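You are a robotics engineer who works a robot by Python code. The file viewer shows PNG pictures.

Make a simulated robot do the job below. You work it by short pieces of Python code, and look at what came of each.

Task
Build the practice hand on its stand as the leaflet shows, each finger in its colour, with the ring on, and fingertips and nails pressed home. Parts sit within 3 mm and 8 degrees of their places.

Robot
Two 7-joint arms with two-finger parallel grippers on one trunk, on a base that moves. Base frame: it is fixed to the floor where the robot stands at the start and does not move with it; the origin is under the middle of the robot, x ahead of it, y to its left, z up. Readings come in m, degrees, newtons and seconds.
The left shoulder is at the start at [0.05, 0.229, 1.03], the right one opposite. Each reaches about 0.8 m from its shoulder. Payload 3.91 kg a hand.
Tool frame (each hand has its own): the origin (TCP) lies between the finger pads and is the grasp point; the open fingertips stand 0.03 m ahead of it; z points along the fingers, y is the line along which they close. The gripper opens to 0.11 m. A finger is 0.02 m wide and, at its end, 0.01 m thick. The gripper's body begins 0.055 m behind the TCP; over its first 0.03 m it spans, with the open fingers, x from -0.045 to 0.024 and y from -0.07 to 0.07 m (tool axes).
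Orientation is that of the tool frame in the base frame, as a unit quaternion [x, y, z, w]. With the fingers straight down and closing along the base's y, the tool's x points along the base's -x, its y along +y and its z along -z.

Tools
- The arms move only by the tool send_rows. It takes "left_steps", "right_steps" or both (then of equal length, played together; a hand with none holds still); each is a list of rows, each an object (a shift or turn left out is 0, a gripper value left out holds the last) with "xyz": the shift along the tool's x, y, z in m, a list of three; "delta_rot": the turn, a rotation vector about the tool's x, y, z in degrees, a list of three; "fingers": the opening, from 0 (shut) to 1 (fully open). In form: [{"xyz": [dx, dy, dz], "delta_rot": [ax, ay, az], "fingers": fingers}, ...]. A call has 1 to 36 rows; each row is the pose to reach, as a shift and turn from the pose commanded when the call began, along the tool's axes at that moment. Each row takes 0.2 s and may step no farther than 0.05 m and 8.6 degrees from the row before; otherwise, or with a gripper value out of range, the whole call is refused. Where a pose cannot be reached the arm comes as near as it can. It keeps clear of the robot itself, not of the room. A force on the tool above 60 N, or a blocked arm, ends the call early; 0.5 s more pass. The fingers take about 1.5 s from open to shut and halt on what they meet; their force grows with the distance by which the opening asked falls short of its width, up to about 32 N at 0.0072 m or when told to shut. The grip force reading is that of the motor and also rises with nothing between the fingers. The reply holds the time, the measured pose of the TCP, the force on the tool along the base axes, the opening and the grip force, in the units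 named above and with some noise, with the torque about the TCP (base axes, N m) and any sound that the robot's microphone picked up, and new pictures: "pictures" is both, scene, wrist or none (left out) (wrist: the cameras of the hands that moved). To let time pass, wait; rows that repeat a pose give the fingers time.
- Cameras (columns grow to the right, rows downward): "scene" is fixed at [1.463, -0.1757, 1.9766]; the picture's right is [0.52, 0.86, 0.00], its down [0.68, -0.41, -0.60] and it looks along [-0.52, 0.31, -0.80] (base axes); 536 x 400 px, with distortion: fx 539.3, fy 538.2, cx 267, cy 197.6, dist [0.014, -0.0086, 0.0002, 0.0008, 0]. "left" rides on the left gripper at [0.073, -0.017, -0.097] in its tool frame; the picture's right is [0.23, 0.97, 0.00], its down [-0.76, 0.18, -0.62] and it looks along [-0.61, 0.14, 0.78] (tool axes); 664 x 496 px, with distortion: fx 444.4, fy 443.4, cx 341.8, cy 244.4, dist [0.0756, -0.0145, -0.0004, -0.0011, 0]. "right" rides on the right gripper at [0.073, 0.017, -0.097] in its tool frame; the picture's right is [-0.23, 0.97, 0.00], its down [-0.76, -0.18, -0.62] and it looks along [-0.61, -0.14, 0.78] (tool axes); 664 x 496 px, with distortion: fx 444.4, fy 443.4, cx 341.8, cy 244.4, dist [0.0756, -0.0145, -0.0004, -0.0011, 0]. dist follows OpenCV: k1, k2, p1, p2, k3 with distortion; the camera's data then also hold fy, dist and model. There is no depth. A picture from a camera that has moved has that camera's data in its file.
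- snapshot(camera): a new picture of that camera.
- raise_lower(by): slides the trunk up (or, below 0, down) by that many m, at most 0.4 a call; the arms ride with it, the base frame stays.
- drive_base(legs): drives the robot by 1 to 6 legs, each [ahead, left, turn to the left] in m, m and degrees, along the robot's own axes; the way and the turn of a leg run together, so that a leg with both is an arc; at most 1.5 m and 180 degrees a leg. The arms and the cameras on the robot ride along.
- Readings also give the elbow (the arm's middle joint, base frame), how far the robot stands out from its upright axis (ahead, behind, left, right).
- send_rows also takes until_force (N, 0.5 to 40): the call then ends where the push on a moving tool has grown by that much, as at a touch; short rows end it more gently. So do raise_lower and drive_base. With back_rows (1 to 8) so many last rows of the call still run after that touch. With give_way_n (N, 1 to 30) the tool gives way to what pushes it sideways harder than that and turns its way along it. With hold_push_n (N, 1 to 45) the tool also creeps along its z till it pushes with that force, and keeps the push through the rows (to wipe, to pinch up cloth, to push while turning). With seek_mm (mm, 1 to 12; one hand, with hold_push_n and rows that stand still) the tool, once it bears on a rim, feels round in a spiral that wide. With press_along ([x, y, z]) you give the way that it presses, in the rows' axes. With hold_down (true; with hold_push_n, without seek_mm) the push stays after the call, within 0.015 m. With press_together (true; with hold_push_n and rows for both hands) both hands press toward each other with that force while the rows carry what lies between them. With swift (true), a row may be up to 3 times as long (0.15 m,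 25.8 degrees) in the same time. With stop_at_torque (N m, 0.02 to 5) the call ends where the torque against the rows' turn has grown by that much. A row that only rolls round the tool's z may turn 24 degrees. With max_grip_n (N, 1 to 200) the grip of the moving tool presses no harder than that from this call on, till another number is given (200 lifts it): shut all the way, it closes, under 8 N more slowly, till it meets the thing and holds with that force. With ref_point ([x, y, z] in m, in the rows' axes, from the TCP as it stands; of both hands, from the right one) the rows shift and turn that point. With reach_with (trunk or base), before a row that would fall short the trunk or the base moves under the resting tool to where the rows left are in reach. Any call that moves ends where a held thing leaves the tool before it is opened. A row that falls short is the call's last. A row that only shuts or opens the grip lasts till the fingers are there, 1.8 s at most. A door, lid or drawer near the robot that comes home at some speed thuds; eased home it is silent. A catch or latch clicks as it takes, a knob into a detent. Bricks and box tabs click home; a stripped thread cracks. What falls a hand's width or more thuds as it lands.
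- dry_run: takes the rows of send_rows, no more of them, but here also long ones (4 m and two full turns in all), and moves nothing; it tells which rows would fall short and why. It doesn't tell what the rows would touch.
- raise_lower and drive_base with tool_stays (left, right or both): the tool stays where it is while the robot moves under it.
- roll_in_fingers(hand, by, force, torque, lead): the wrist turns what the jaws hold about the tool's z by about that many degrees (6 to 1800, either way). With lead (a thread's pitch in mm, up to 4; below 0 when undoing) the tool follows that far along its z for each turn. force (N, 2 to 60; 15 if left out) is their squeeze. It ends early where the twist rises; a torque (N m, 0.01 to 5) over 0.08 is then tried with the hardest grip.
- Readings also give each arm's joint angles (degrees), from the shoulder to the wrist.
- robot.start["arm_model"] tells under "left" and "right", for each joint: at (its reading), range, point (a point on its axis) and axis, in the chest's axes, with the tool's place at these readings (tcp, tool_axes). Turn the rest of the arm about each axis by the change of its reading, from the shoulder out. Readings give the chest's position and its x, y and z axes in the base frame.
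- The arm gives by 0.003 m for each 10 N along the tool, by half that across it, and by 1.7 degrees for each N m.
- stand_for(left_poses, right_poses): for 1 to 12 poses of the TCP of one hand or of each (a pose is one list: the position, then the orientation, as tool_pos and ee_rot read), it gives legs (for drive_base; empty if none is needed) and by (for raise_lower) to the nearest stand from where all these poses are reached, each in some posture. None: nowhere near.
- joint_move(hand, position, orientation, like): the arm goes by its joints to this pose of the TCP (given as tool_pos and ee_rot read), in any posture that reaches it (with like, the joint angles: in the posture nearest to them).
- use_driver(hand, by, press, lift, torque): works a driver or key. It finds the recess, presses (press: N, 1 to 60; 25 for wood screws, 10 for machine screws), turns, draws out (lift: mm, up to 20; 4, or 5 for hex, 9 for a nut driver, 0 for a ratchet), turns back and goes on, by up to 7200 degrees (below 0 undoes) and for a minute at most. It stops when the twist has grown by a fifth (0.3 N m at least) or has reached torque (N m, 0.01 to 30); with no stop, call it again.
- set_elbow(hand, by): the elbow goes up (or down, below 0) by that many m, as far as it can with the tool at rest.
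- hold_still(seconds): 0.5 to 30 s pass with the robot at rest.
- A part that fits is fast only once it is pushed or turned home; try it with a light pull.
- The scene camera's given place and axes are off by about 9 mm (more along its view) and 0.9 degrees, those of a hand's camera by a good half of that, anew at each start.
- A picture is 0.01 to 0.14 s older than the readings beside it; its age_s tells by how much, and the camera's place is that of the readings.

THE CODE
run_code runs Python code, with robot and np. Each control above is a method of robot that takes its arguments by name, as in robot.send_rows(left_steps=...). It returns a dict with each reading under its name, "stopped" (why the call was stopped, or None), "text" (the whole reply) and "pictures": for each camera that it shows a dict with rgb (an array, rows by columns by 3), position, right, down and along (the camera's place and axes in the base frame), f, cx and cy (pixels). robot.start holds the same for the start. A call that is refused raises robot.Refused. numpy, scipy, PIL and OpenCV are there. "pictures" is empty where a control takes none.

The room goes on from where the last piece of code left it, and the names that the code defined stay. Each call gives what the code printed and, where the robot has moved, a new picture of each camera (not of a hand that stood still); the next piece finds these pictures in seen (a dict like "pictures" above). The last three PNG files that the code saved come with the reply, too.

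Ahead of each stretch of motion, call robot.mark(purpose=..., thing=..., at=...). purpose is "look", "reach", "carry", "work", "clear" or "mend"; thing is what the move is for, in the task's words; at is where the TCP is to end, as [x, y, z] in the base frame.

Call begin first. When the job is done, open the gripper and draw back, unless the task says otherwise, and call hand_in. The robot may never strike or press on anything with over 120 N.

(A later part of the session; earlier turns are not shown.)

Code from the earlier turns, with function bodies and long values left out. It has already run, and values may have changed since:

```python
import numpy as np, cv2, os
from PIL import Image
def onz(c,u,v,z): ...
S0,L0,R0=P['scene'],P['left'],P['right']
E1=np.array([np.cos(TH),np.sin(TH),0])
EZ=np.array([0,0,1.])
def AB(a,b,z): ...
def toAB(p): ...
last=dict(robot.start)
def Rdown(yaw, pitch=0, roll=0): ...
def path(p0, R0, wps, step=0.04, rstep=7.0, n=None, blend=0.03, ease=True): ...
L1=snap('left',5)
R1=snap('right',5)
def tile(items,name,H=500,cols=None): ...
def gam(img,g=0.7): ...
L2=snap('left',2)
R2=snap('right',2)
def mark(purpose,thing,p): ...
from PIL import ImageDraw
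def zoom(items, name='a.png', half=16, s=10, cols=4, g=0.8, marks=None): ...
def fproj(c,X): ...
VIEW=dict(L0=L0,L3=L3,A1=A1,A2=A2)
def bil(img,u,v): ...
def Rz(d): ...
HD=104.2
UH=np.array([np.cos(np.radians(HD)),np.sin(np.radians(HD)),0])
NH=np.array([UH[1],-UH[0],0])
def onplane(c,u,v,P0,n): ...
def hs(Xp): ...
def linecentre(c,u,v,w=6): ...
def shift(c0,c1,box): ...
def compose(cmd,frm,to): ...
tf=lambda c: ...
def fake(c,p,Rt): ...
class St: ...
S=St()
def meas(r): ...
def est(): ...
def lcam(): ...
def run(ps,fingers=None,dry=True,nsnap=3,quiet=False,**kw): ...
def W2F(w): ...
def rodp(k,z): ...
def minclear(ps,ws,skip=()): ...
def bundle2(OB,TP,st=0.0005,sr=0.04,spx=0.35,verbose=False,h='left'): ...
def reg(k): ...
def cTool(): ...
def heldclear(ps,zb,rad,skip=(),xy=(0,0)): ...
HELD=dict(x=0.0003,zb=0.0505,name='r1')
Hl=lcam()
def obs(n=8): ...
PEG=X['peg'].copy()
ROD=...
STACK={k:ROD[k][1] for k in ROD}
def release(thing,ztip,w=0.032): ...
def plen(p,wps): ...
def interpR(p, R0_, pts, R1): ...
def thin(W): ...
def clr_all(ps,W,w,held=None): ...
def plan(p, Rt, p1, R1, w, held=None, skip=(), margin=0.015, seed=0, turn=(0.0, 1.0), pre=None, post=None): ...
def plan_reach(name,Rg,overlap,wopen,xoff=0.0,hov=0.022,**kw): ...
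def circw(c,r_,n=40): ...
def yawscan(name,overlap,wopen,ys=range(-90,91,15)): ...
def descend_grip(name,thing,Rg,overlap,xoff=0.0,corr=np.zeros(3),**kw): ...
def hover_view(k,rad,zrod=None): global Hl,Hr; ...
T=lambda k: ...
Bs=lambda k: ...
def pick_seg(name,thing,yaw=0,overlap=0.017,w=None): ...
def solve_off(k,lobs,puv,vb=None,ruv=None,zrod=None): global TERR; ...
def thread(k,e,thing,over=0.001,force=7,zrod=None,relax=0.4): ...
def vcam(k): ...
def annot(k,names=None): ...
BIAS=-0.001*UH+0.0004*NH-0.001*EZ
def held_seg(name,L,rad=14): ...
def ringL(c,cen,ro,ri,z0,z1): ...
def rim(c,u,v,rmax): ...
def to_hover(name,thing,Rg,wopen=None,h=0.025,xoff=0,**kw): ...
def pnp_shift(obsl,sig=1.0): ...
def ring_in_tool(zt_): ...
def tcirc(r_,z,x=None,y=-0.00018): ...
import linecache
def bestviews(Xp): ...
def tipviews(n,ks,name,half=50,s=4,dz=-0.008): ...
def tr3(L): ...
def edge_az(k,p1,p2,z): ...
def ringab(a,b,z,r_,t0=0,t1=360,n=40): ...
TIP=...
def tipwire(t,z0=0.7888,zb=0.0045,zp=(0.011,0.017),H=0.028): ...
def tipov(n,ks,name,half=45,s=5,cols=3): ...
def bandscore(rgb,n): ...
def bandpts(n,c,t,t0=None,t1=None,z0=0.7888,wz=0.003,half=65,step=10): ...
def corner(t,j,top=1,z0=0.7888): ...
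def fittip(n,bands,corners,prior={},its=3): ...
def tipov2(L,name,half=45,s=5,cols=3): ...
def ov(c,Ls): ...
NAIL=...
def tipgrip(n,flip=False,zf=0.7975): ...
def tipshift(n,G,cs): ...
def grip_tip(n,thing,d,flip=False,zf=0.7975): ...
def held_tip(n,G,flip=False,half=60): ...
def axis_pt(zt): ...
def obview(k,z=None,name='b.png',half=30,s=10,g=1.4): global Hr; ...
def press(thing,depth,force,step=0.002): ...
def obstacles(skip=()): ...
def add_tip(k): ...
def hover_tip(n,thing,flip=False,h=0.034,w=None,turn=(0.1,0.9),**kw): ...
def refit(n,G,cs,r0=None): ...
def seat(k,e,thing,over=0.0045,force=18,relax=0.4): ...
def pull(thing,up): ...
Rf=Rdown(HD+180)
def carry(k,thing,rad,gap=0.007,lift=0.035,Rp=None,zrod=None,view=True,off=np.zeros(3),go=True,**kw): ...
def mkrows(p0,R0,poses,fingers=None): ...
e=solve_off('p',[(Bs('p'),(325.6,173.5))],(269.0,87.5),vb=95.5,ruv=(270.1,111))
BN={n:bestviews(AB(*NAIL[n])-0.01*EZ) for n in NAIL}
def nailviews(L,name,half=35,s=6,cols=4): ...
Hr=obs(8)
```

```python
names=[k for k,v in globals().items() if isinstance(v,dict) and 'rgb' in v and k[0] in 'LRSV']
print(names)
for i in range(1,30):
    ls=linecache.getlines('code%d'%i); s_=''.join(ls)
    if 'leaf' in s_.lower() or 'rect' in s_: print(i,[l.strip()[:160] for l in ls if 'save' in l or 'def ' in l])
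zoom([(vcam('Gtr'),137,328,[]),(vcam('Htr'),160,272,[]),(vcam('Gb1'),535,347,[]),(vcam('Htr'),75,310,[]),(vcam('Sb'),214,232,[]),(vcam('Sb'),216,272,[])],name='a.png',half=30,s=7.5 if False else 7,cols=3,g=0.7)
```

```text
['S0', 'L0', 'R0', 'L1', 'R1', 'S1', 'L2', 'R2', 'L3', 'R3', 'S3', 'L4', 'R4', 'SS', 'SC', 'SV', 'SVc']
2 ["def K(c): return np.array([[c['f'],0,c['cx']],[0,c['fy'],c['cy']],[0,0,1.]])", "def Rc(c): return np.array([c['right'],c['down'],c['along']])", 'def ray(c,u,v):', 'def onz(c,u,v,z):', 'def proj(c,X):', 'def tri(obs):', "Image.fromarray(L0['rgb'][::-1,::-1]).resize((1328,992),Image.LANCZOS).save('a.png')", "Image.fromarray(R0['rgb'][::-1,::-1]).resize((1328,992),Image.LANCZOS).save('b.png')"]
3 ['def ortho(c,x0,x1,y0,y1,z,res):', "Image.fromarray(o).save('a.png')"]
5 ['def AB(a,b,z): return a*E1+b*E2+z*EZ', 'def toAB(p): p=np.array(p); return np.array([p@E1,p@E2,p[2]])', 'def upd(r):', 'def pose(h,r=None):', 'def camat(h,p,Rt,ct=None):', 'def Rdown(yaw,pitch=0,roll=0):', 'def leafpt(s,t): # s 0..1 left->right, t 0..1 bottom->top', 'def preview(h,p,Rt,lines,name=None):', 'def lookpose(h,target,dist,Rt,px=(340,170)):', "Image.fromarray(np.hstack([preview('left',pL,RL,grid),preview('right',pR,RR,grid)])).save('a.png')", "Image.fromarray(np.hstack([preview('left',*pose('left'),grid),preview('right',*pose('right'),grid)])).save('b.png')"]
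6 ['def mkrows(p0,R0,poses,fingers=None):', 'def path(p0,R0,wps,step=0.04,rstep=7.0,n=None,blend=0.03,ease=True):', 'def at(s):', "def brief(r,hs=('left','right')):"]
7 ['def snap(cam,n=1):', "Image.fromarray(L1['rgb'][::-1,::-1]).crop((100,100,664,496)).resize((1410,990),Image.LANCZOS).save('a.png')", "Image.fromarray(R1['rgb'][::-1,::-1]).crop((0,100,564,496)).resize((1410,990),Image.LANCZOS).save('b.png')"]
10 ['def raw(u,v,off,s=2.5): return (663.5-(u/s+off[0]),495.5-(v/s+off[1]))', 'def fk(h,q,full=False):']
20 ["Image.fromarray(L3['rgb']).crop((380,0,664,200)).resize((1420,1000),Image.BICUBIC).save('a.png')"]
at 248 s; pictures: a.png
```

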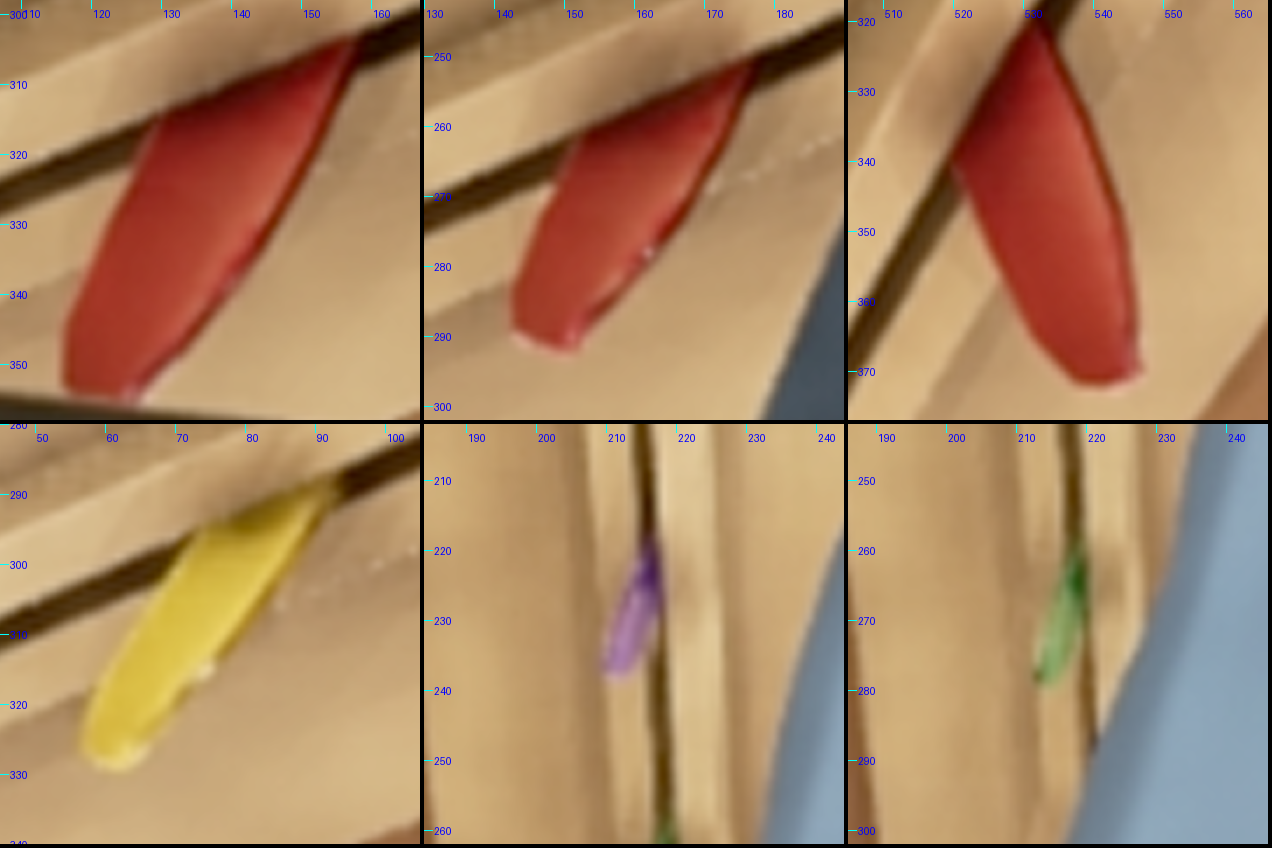

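```python
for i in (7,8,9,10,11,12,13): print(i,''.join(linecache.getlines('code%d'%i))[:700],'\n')
Image.fromarray(np.vstack([np.hstack([L1['rgb'][::-1,::-1],R1['rgb'][::-1,::-1]]),np.hstack([L2['rgb'][::-1,::-1],R2['rgb'][::-1,::-1]])])).save('a.png')
```

```text
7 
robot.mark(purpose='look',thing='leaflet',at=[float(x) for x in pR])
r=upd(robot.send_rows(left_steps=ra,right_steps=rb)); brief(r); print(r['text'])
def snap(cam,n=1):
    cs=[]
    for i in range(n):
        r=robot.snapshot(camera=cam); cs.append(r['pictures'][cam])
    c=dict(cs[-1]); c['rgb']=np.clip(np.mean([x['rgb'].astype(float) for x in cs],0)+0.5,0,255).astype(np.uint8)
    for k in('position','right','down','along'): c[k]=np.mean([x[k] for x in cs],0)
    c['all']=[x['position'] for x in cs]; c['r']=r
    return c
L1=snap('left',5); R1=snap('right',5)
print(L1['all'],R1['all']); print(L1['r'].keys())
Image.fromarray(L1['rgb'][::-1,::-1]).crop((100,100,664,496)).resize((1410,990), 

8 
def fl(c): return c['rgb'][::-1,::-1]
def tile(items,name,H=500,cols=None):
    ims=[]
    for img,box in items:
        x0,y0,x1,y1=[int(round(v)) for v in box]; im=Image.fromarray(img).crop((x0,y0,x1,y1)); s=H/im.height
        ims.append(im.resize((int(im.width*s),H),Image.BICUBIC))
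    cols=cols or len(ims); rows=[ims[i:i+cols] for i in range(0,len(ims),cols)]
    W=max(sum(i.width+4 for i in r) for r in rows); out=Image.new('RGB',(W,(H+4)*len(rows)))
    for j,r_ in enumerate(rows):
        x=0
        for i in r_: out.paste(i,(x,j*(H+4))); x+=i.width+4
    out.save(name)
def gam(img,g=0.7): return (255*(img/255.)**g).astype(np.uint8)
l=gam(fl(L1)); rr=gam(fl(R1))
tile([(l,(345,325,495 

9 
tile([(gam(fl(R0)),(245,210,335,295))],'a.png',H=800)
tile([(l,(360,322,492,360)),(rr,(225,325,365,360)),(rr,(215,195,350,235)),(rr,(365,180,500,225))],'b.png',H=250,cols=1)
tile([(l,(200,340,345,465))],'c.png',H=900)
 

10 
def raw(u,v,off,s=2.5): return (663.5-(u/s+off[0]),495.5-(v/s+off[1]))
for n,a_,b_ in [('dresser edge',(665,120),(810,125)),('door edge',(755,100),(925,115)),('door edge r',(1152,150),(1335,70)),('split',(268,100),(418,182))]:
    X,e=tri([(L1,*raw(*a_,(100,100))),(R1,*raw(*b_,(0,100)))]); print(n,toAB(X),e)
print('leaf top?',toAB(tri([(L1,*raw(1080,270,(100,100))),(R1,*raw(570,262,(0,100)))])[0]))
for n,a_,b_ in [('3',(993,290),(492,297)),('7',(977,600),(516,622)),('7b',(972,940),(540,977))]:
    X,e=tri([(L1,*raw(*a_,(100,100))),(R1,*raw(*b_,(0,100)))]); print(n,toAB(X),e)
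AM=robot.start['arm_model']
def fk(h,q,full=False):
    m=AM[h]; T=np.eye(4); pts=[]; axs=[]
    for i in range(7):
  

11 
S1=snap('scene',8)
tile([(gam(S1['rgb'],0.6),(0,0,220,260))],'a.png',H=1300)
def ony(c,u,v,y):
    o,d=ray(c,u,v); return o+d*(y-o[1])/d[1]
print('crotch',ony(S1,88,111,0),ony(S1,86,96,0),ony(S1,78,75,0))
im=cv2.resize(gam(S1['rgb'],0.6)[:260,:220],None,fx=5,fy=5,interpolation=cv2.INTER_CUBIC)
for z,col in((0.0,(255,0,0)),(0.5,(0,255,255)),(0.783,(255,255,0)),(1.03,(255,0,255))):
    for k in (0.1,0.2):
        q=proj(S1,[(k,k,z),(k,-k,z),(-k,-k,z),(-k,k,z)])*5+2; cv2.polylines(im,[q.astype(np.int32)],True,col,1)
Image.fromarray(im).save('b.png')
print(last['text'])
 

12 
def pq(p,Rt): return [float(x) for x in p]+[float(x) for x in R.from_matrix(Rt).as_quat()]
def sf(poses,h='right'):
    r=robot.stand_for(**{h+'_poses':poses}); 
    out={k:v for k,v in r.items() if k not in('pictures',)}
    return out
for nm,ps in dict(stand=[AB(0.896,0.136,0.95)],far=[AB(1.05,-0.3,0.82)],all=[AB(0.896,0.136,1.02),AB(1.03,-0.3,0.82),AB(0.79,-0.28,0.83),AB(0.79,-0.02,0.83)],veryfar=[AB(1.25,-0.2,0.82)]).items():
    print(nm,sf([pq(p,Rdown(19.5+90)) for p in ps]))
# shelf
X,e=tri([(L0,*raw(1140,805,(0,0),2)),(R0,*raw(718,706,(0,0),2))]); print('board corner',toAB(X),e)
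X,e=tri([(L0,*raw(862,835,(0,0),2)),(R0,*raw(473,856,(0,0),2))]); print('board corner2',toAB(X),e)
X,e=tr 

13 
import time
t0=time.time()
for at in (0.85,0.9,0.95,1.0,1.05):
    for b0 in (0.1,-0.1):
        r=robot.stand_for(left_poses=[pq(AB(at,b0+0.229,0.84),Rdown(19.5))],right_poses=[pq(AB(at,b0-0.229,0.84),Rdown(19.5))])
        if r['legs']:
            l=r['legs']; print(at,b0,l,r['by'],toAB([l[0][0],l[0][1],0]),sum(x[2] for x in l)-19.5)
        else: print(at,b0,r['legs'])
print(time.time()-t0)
at 248 s; pictures: a.png
```

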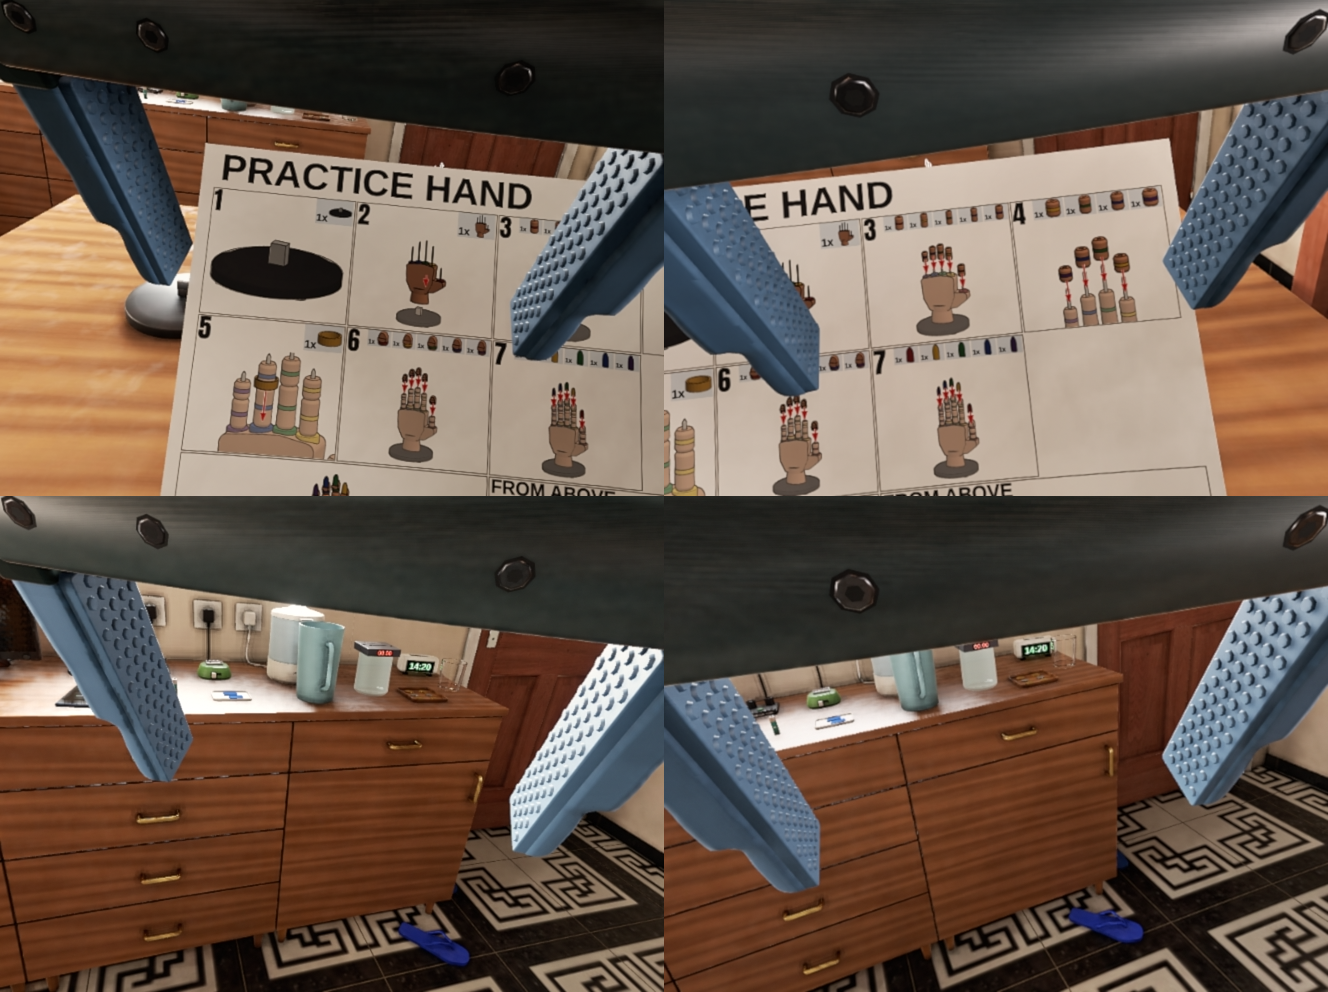

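```python
tile([(gam(R0['rgb'][::-1,::-1]),(200,190,400,340)),(gam(L0['rgb'][::-1,::-1]),(400,90,664,300))],'a.png',H=600)
# outlines of the red nail cast on the plane a=0.8004
def nail_outline(n,k,box):
    c=vcam(k) if isinstance(k,str) else k; f=c['rgb'].astype(np.float32)+4; s=f.sum(2); r_,g_,b_=f[...,0]/s,f[...,1]/s,f[...,2]/s
    sc={'nr':r_-g_,'ny':g_-b_,'ng':g_-r_,'nb':b_-r_,'np':b_-g_}[n]; x0,y0,x1,y1=box; s_=6
    sub=cv2.resize(sc[y0:y1,x0:x1],None,fx=s_,fy=s_,interpolation=cv2.INTER_CUBIC); th=0.5*(np.percentile(sub,92)+np.percentile(sub,35))
    cs,_=cv2.findContours((sub>th).astype(np.uint8),cv2.RETR_EXTERNAL,cv2.CHAIN_APPROX_NONE); q=max(cs,key=cv2.contourArea)[:,0].astype(float)
    return c,(q+0.5)/s_-0.5+[x0,y0]
W_=Image.new('RGB',(900,900),(255,255,255)); d=ImageDraw.Draw(W_)
for k,box,col in(('Gtr',(108,295,165,358),'red'),('Gtb',(512,320,562,388),'blue'),('Htr',(136,244,182,298),'green'),('Gb1',(514,315,552,377),'black'),('Htb',(499,262,541,318),'orange')):
    c,q=nail_outline('nr',k,box); Q=np.array([toAB(onplane(c,*x,AB(0.8004,0,0),E1)) for x in q[::3]])
    d.line([((x[1]+0.2031)*25000+450,(0.826-x[2])*25000) for x in Q],fill=col)
for z_ in np.arange(0.79,0.826,0.005): d.line([(0,(0.826-z_)*25000),(900,(0.826-z_)*25000)],fill=(200,200,200)); d.text((0,(0.826-z_)*25000),'%.3f'%z_,fill='black')
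for b_ in np.arange(-0.015,0.016,0.005): d.line([(450+b_*25000,0),(450+b_*25000,900)],fill=(200,200,200))
W_.save('b.png')
```

```text
at 248 s; pictures: a.png, b.png
```

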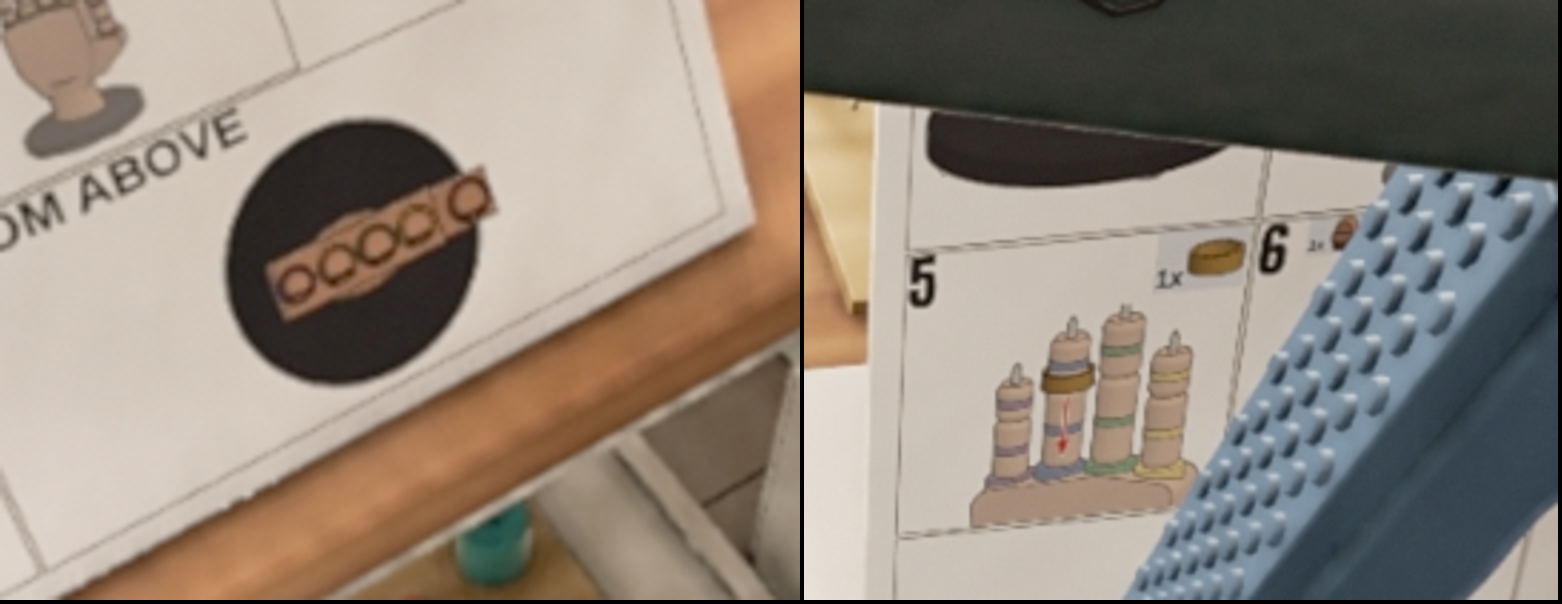

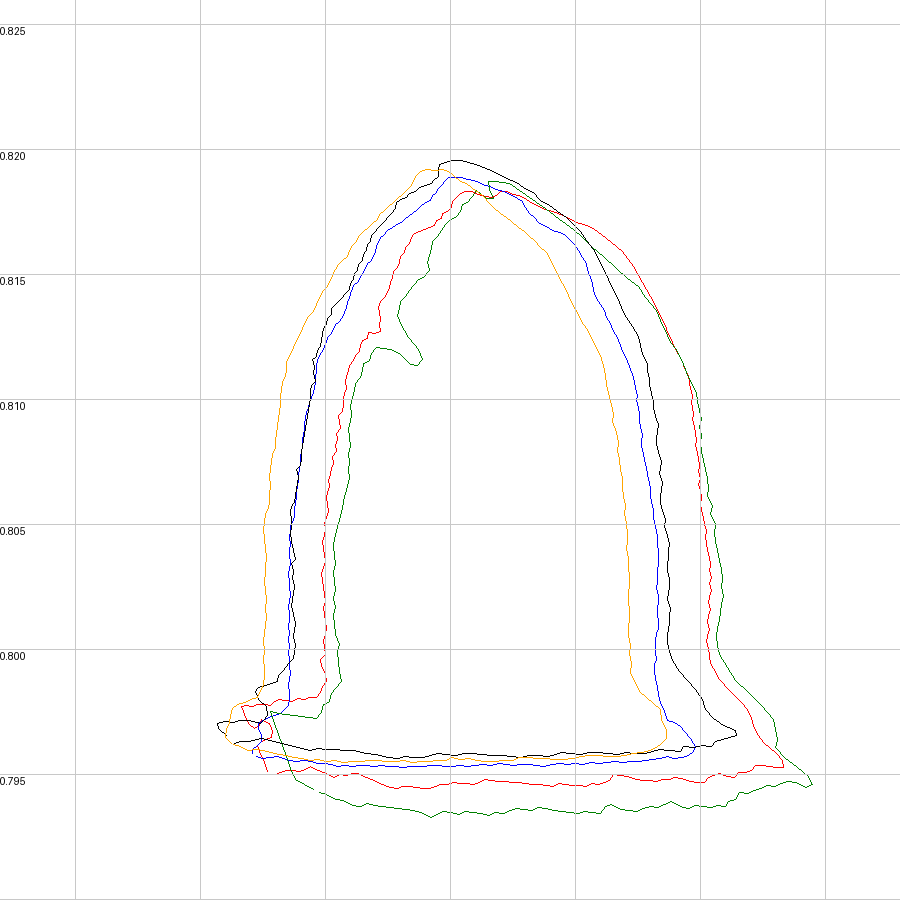

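```python
POC={k:dict(u=ROD[k][0],n=0.0,d=TIP['t'+k]['d'],w=TIP['t'+k]['w'],z=STACK[k]+0.0172,yaw=0.0) for k in ROD}
POC['g']['d']=0.0097
def pocpt(k,du,dn,dz=0.0):
    t=POC[k]; c_,s_=np.cos(np.radians(t['yaw'])),np.sin(np.radians(t['yaw'])); U_=c_*UH-s_*NH; N_=s_*UH+c_*NH
    q=PEG+t['u']*UH+t['n']*NH+du*U_+dn*N_; q[2]=t['z']+dz; return q
def pocwire(k):
    t=POC[k]; w,d=t['w']/2,t['d']
    return [np.array([pocpt(k,-w,d-0.004),pocpt(k,-w,d),pocpt(k,w,d),pocpt(k,w,d-0.004)]),np.array([pocpt(k,-w,d),pocpt(k,-w,d,-0.006),pocpt(k,w,d,-0.006),pocpt(k,w,d)])]
def pocov(L,name,half=20,s=10,g=1.0,cols=3,wire=True):
    its=[]
    for k,c in L:
        q=fproj(c,pocpt(k,0,POC[k]['d']-0.002))[0]; its.append((c,q[0],q[1],[],[fproj(c,L_) for L_ in pocwire(k)] if wire else []))
    zoom(its,name=name,half=half,s=s,g=g,cols=cols)
Hr=obs(16); HrT=Hr; G=vcam('Rp')
pocov([(k,Hr) for k in 'pbgyr'],'a.png',g=2.2)
pocov([(k,G) for k in 'pbg'],'b.png',half=28,s=8,g=0.9)
pocov([(k,G) for k in 'pbg'],'c.png',half=28,s=8,g=0.9,wire=False)
```

```text
at 248 s; pictures: a.png, b.png, c.png
```

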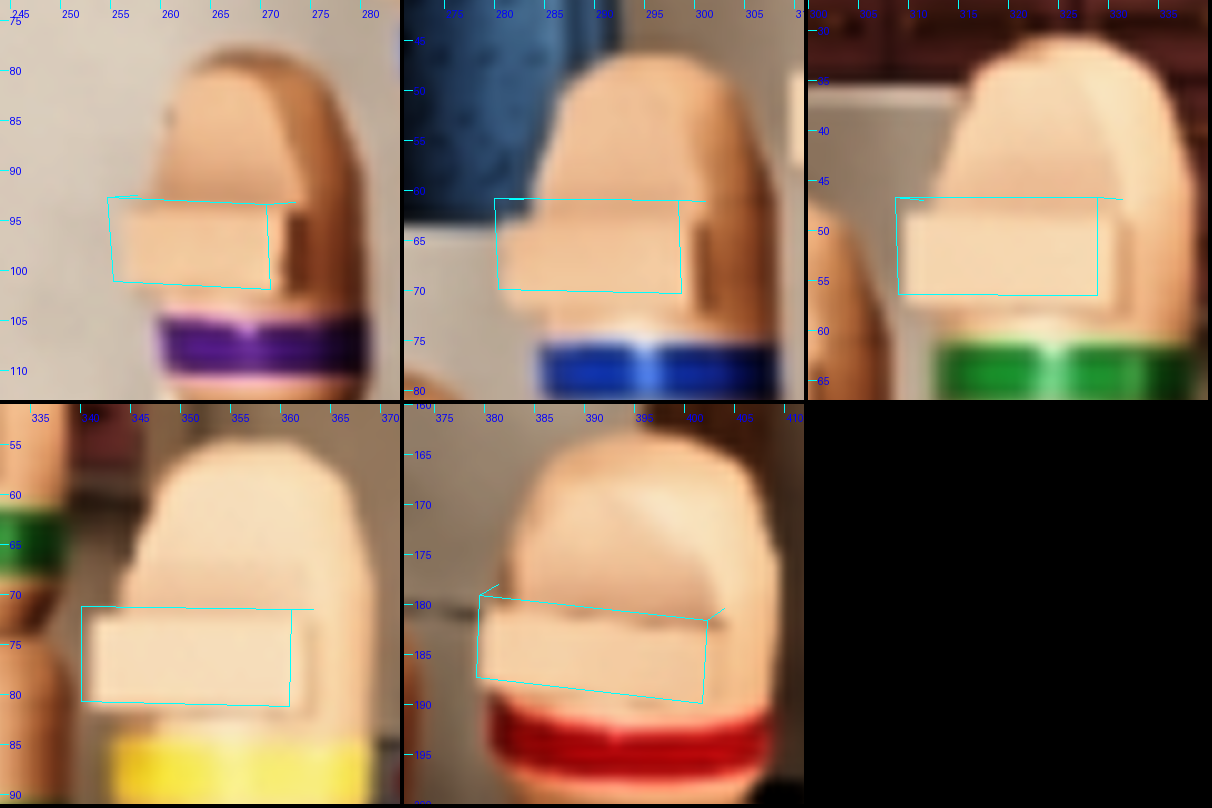

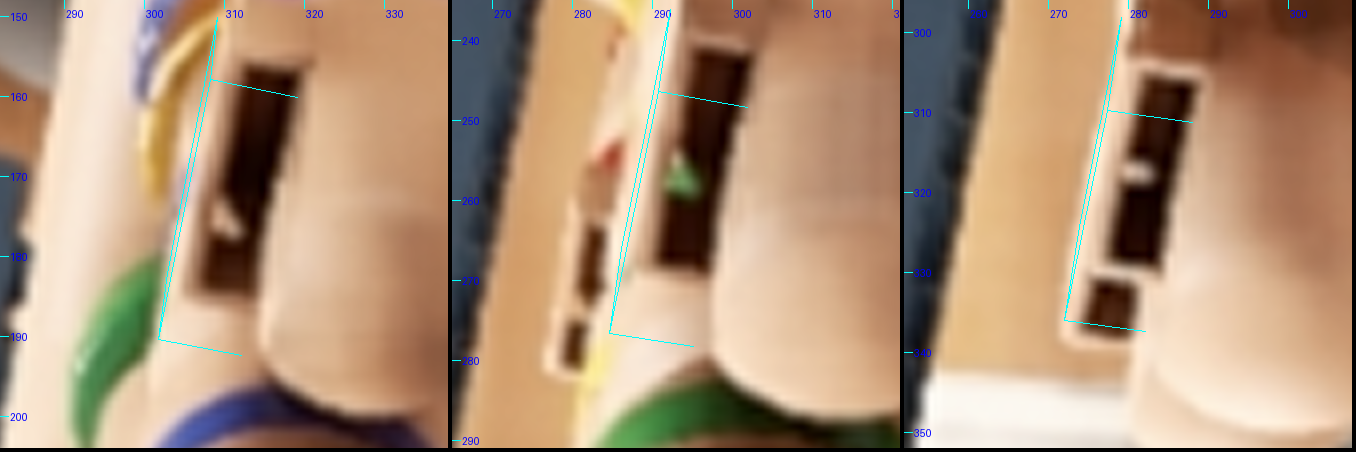

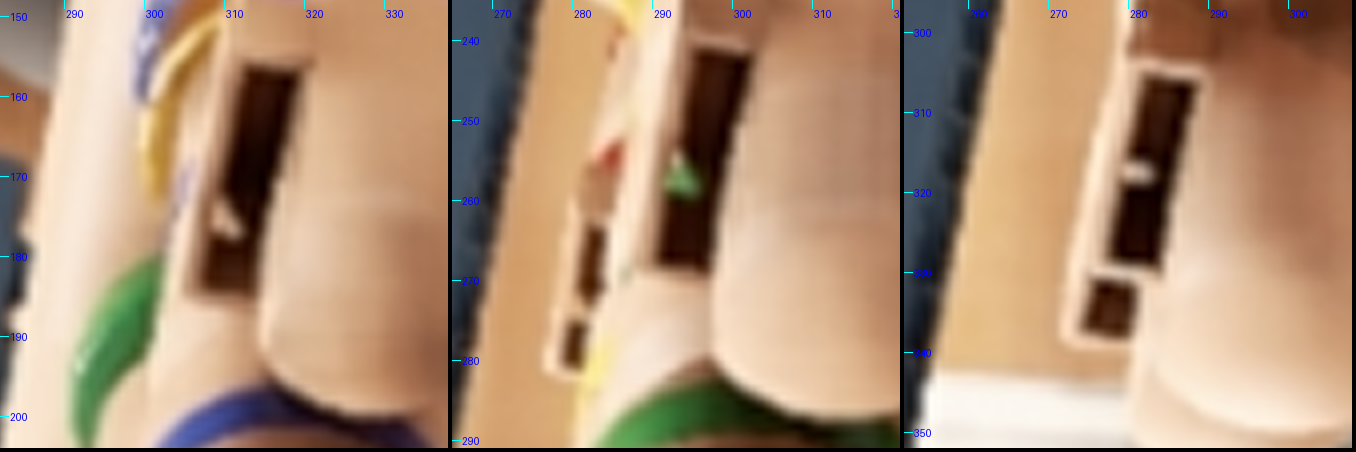

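```python
NAIL['nr']=[0.8000,-0.2025,0.8195]
def hover_nail(n,thing,yaw,h=0.006,w=0.016,turn=(0.1,0.9),w0=None,**kw):
    Rg=Rdown(yaw); top=AB(*NAIL[n])+(h+0.03)*EZ; p,Rt=est(); w_=last['left_gripper_width']
    wps=plan(p,Rt,top+0.022*EZ,Rg,max(w_,w or 0),margin=0.028,turn=turn,**kw)+[(top+0.004*EZ,Rg)]
    ps=path(p,Rt,wps,step=0.04,blend=0.02)+[(top,Rg)]
    print(len(ps),(clr_all(ps,obstacles(),w_)*1000).round(0))
    mark('reach',thing,top); r=run(ps,nsnap=6,fingers=None if w is None else [None]*2+[W2F(w)]*(len(ps)-2)); reg('H'+n); G=lcam()
    a_,b_,z_=NAIL[n]; Ls=[fproj(G,np.array([AB(a_,b_+x,z) for x,z in((-0.0065,0.798),(-0.0065,0.808),(-0.004,0.816),(0,z_),(0.004,0.816),(0.0065,0.808),(0.0065,0.798))]))]
    q=fproj(G,AB(a_,b_,0.81))[0]; zoom([(G,q[0],q[1],[],Ls),(G,q[0],q[1],[])],half=36,s=9,g=0.8); return G
G=hover_nail('nr','red nail',109.5)
```

```text
plan length 0.349 (straight 0.348) violation 0.0 mm, ends 11 32
12 [12. 35. 63. 75. 69. 59. 50. 41. 35. 28. 17. 15.]
t 251.2  | tcp [ 0.8    -0.2025  0.8555] cam- [-0.8 -0.   0.2] rd- [-0.3  0.4 -0.6] dR [ 0.22  0.21 -0.18] F [-1.2 -0.9  0.9] w 0.0154 g 0.0
   j [-50, 92, 18, 44, 116, -69, -79] el [ 1.08  -0.243  1.145] chz 1.1438 {}
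at 251 s; pictures: scene, left, a.png
```

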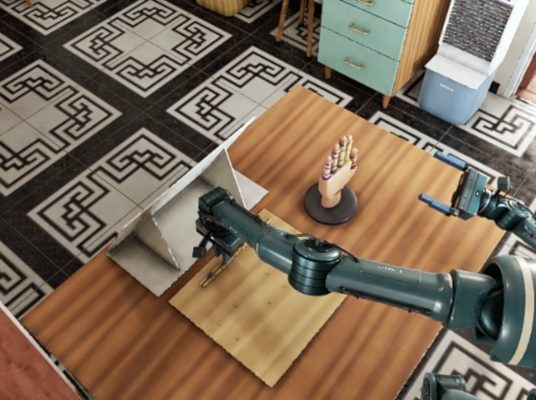

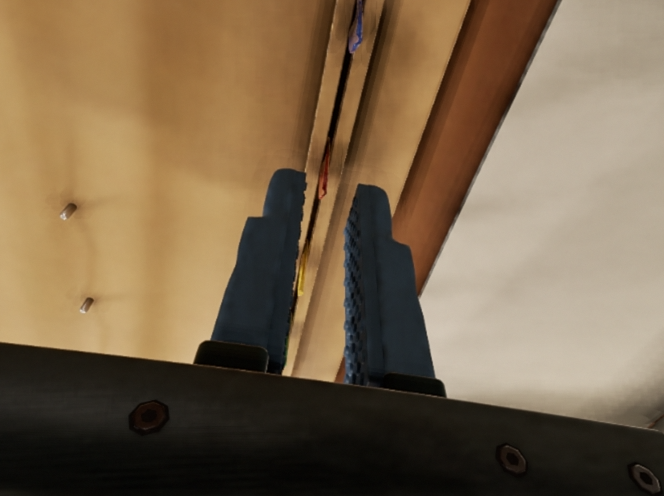

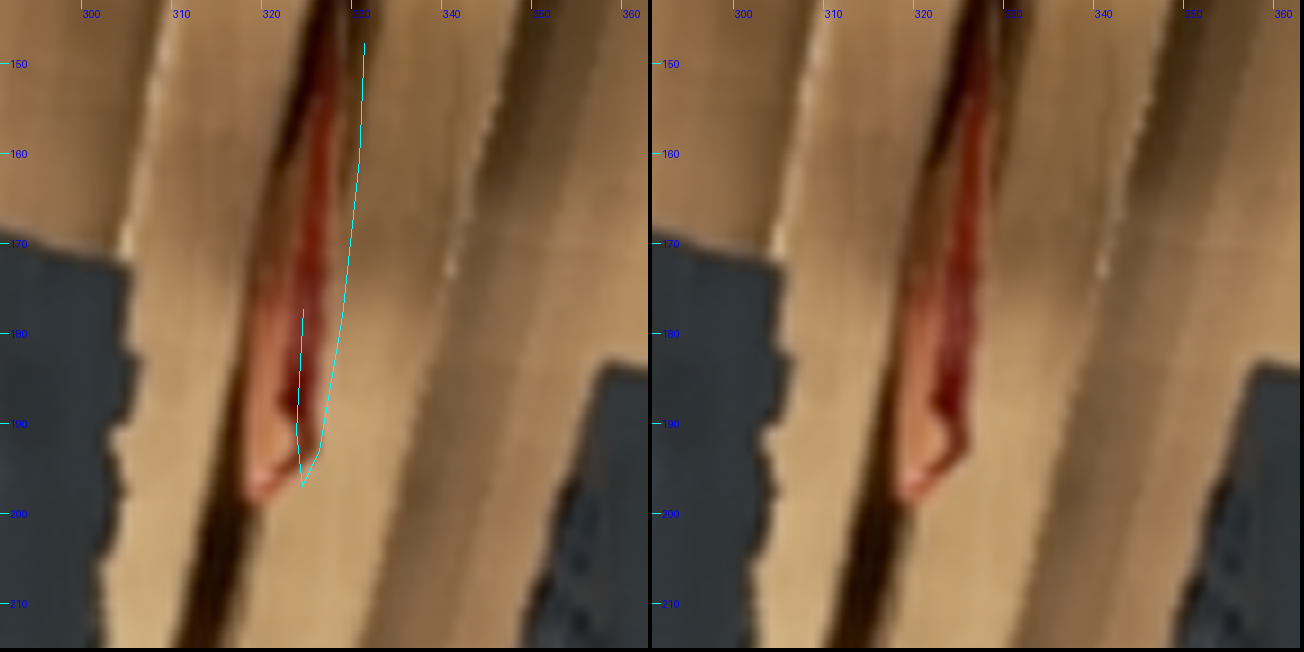

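```python
def slotline(G,vs,z=0.798):
    g=G['rgb'].astype(np.float32).mean(2); out=[]
    for v in vs:
        b_=toAB(onz(G,330,v,z))[1]; aa=np.arange(0.795,0.807,0.00005); q=fproj(G,np.array([AB(a_,b_,z) for a_ in aa])); pr=bil(g,q[:,0],q[:,1])
        k=pr.argmin(); th=0.5*(pr[k]+np.median(pr)); i=k; j=k
        while i>0 and pr[i]<th: i-=1
        while j<len(pr)-1 and pr[j]<th: j+=1
        out.append((b_,(aa[i]+aa[j])/2,(aa[j]-aa[i])*1000))
    return np.array(out)
print(slotline(G,[70,80,90,100,110,120,130,205,210,215,220]).round(4))
print('apex',toAB(onz(G,325.3,192.5,0.8193)),'edge',toAB(onz(G,326,168,0.812)))
# rack height from two views
for z in (0.796,0.797,0.798,0.799):
    print(z,[round(toAB(onz(vcam(k),*uv,z))[0],4) for k,uv in(('Gtr',(112,324.5)),('Gtb',(512,353.5)),('Gb1',(510,360)),('Htr',(135,272.5)))],round(toAB(onz(G,315.3,205,z))[0],4))
```

```text
[[-0.2365  0.8013  2.85  ]
 [-0.2333  0.8013  2.65  ]
 [-0.23    0.8013  2.65  ]
 [-0.2266  0.8014  2.65  ]
 [-0.2232  0.8012  2.95  ]
 [-0.2195  0.8013  2.7   ]
 [-0.2158  0.8012  2.85  ]
 [-0.1836  0.8012  2.65  ]
 [-0.1812  0.8012  2.7   ]
 [-0.1787  0.8012  2.45  ]
 [-0.1761  0.8012  2.65  ]]
apex [ 0.8004 -0.2025  0.8193] edge [ 0.8015 -0.2079  0.812 ]
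0.796 [np.float64(0.7998), np.float64(0.7994), np.float64(0.7991), np.float64(0.7995)] 0.8011
0.797 [np.float64(0.8004), np.float64(0.8005), np.float64(0.7999), np.float64(0.8)] 0.8012
0.798 [np.float64(0.8011), np.float64(0.8016), np.float64(0.8007), np.float64(0.8005)] 0.8013
0.799 [np.float64(0.8018), np.float64(0.8028), np.float64(0.8014), np.float64(0.8011)] 0.8013
at 251 s; pictures: none, as the robot has not moved
```

```python
def grip_nail(n,thing,ov=0.0085):
    tgt=AB(*NAIL[n])+(0.03-ov)*EZ; Rg=S.R.copy(); h0=S.p[2]-tgt[2]
    ps=[(tgt+h_*EZ,Rg) for h_ in(h0*0.55,h0*0.15,0)]
    mark('reach',thing,tgt); r=run(ps+[ps[-1]],fingers=[None]*len(ps)+[0],nsnap=6); reg('G'+n)
    G=lcam(); zoom([(G,330,180,[])],half=45,s=9,g=0.7); return G
NAIL['nr']=[0.8012,-0.2025,0.8193]
G=grip_nail('nr','red nail')
```

```text
t 252.5  | tcp [ 0.8012 -0.2025  0.8408] cam- [ 1.5  0.2 -0.7] rd- [-0.8  0.3  1.3] dR [ 0.32  0.14 -0.18] F [-0.6 -0.5  0.3] w 0.0009 g 31.9
   j [-57, 94, 17, 44, 123, -66, -81] el [ 1.076 -0.232  1.144] chz 1.1437 {}
at 253 s; pictures: scene, left, a.png
```

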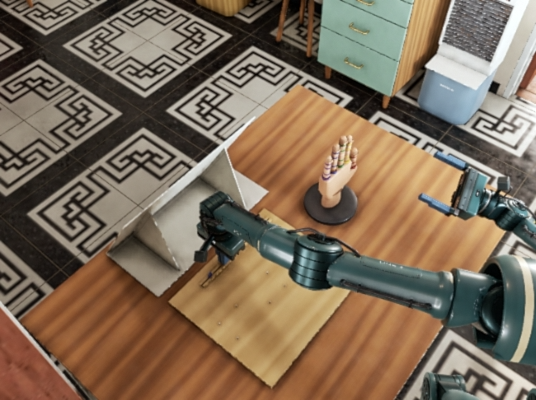

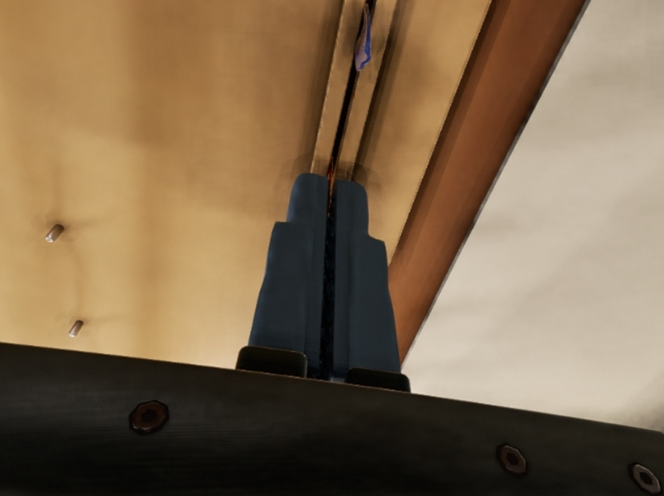

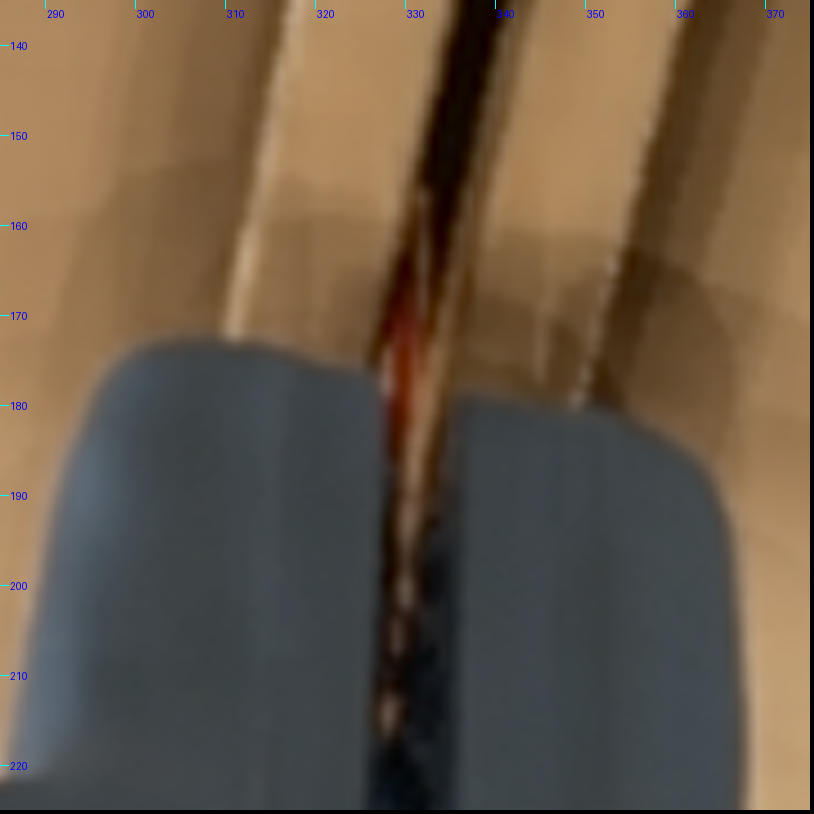

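```python
def slotc(k,dz=0.0,dn=0.0): return pocpt(k,0,POC[k]['d']-0.0023+dn,dz)
def carry_nail(k,thing,Rp,dyaw,gap=0.004,dn=0.0018,off=BIAS,go=True,turn=(0.0,0.97)):
    NAIL.pop(HELD['name'],None); p,Rt=est(); w=0.002; held=(HELD['zb'],0.0015)
    hov=slotc(k,gap+HELD['zb'],dn)-Rp@[HELD['x'],0,0]+off
    wps=[(p+0.03*EZ,Rt)]+plan(p+0.03*EZ,Rt,hov+0.024*EZ+0.003*NH,Rp,w,held=(HELD['zb'],0.007),margin=0.022,dyaw=dyaw,turn=turn)+[(hov+0.009*EZ+0.001*NH,Rp)]
    ps=[(p+0.005*EZ,Rt)]+path(p+0.005*EZ,Rt,wps,step=0.04,rstep=7.9,blend=0.012)+[(hov+0.003*EZ,Rp),(hov,Rp)]
    print('rows',len(ps),'clear',(clr_all(ps,obstacles(),w,(HELD['zb'],0.007))*1000).round(0))
    print('body clear at seat',(clr_all([(hov-(gap+0.006)*EZ,Rp)],obstacles(('t'+k,k)),w)*1000).round(1))
    if not go: print(robot.dry_run(left_steps=mkrows(S.p,S.R,ps))['text'],[toAB(q[0]).round(3).tolist() for q in ps]); return ps
    mark('carry',thing,hov); r=run(ps,nsnap=8); nail_view(k); return r
def nail_view(k):
    global Hl,Hr
    Hl=lcam(); Hr=obs(10); b=S.p+S.R@[HELD['x'],0,HELD['zb']]
    q=fproj(Hl,slotc(k))[0]; zoom([(Hl,q[0],q[1],[])],half=28,s=14,g=0.8)
    q=fproj(Hr,slotc(k,0.006))[0]; zoom([(Hr,q[0],q[1],[])],half=28,s=14,g=1.6,name='b.png')
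    print('left: slot centre',fproj(Hl,slotc(k))[0].round(1),'nail bottom',fproj(Hl,b)[0].round(1),'| observer: slot',fproj(Hr,slotc(k))[0].round(1),'nail bottom',fproj(Hr,b)[0].round(1))
HELD.clear(); HELD.update(name='nr',x=0.0,y=0.0,zb=float(S.p[2]-0.789))
ps=carry_nail('r','red nail',Rf,HD+180-109.5,go=False)
```

```text
plan length 0.501 (straight 0.438) violation 0.0 mm, ends 21 12
rows 28 clear [-3. 15. 27. 26. 35. 51. 64. 76. 90. 81. 68. 59. 53. 46. 40. 29. 25. 22.
 23. 23. 25. 27. 29. 21. 11.  2. -4. -6.]
body clear at seat [5.9]
every row is in reach [[0.801, -0.203, 0.846], [0.802, -0.202, 0.865], [0.81, -0.189, 0.879], [0.821, -0.173, 0.889], [0.831, -0.158, 0.899], [0.842, -0.142, 0.908], [0.852, -0.126, 0.918], [0.862, -0.11, 0.928], [0.873, -0.095, 0.938], [0.883, -0.079, 0.948], [0.894, -0.063, 0.957], [0.904, -0.047, 0.967], [0.914, -0.031, 0.976], [0.919, -0.012, 0.982], [0.923, 0.009, 0.987], [0.926, 0.029, 0.992], [0.93, 0.049, 0.997], [0.933, 0.07, 1.002], [0.937, 0.09, 1.007], [0.941, 0.111, 1.012], [0.944, 0.131, 1.017], [0.948, 0.151, 1.022], [0.951, 0.172, 1.026], [0.94, 0.187, 1.026], [0.912, 0.195, 1.017], [0.908, 0.196, 1.003], [0.907, 0.196, 0.997], [0.907, 0.196, 0.994]]
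at 253 s; pictures: scene
```

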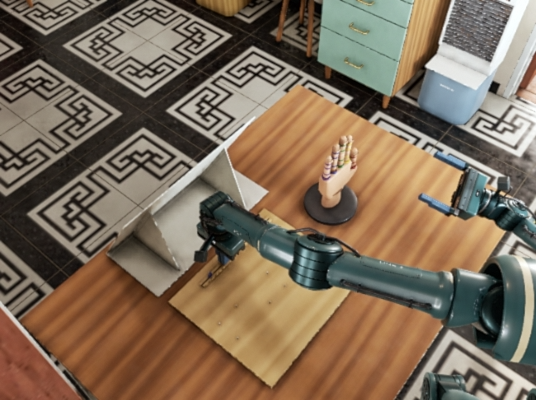

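```python
r=carry_nail('r','red nail',Rf,HD+180-109.5)
```

```text
plan length 0.501 (straight 0.438) violation 0.0 mm, ends 21 12
rows 28 clear [-3. 15. 27. 26. 35. 51. 64. 76. 90. 81. 68. 59. 53. 46. 40. 29. 25. 22.
 23. 23. 25. 27. 29. 21. 11.  2. -4. -6.]
body clear at seat [5.9]
t 258.6  | tcp [0.9074 0.1962 0.9938] cam- [-0.1  0.6  1.5] rd- [-1.1  0.3  2.1] dR [ 0.18  0.05 -0.3 ] F [ 1.3 -0.3 -0.7] w 0.0008 g 32.7
   j [-61, 132, 41, 58, 121, -78, 144] el [ 1.072 -0.048  1.235] chz 1.1433 {}
left: slot centre [322.8 163.9] nail bottom [327.8 171.4] | observer: slot [391.9 179.7] nail bottom [389.8 175.9]
at 259 s; pictures: scene, left, a.png, b.png
```

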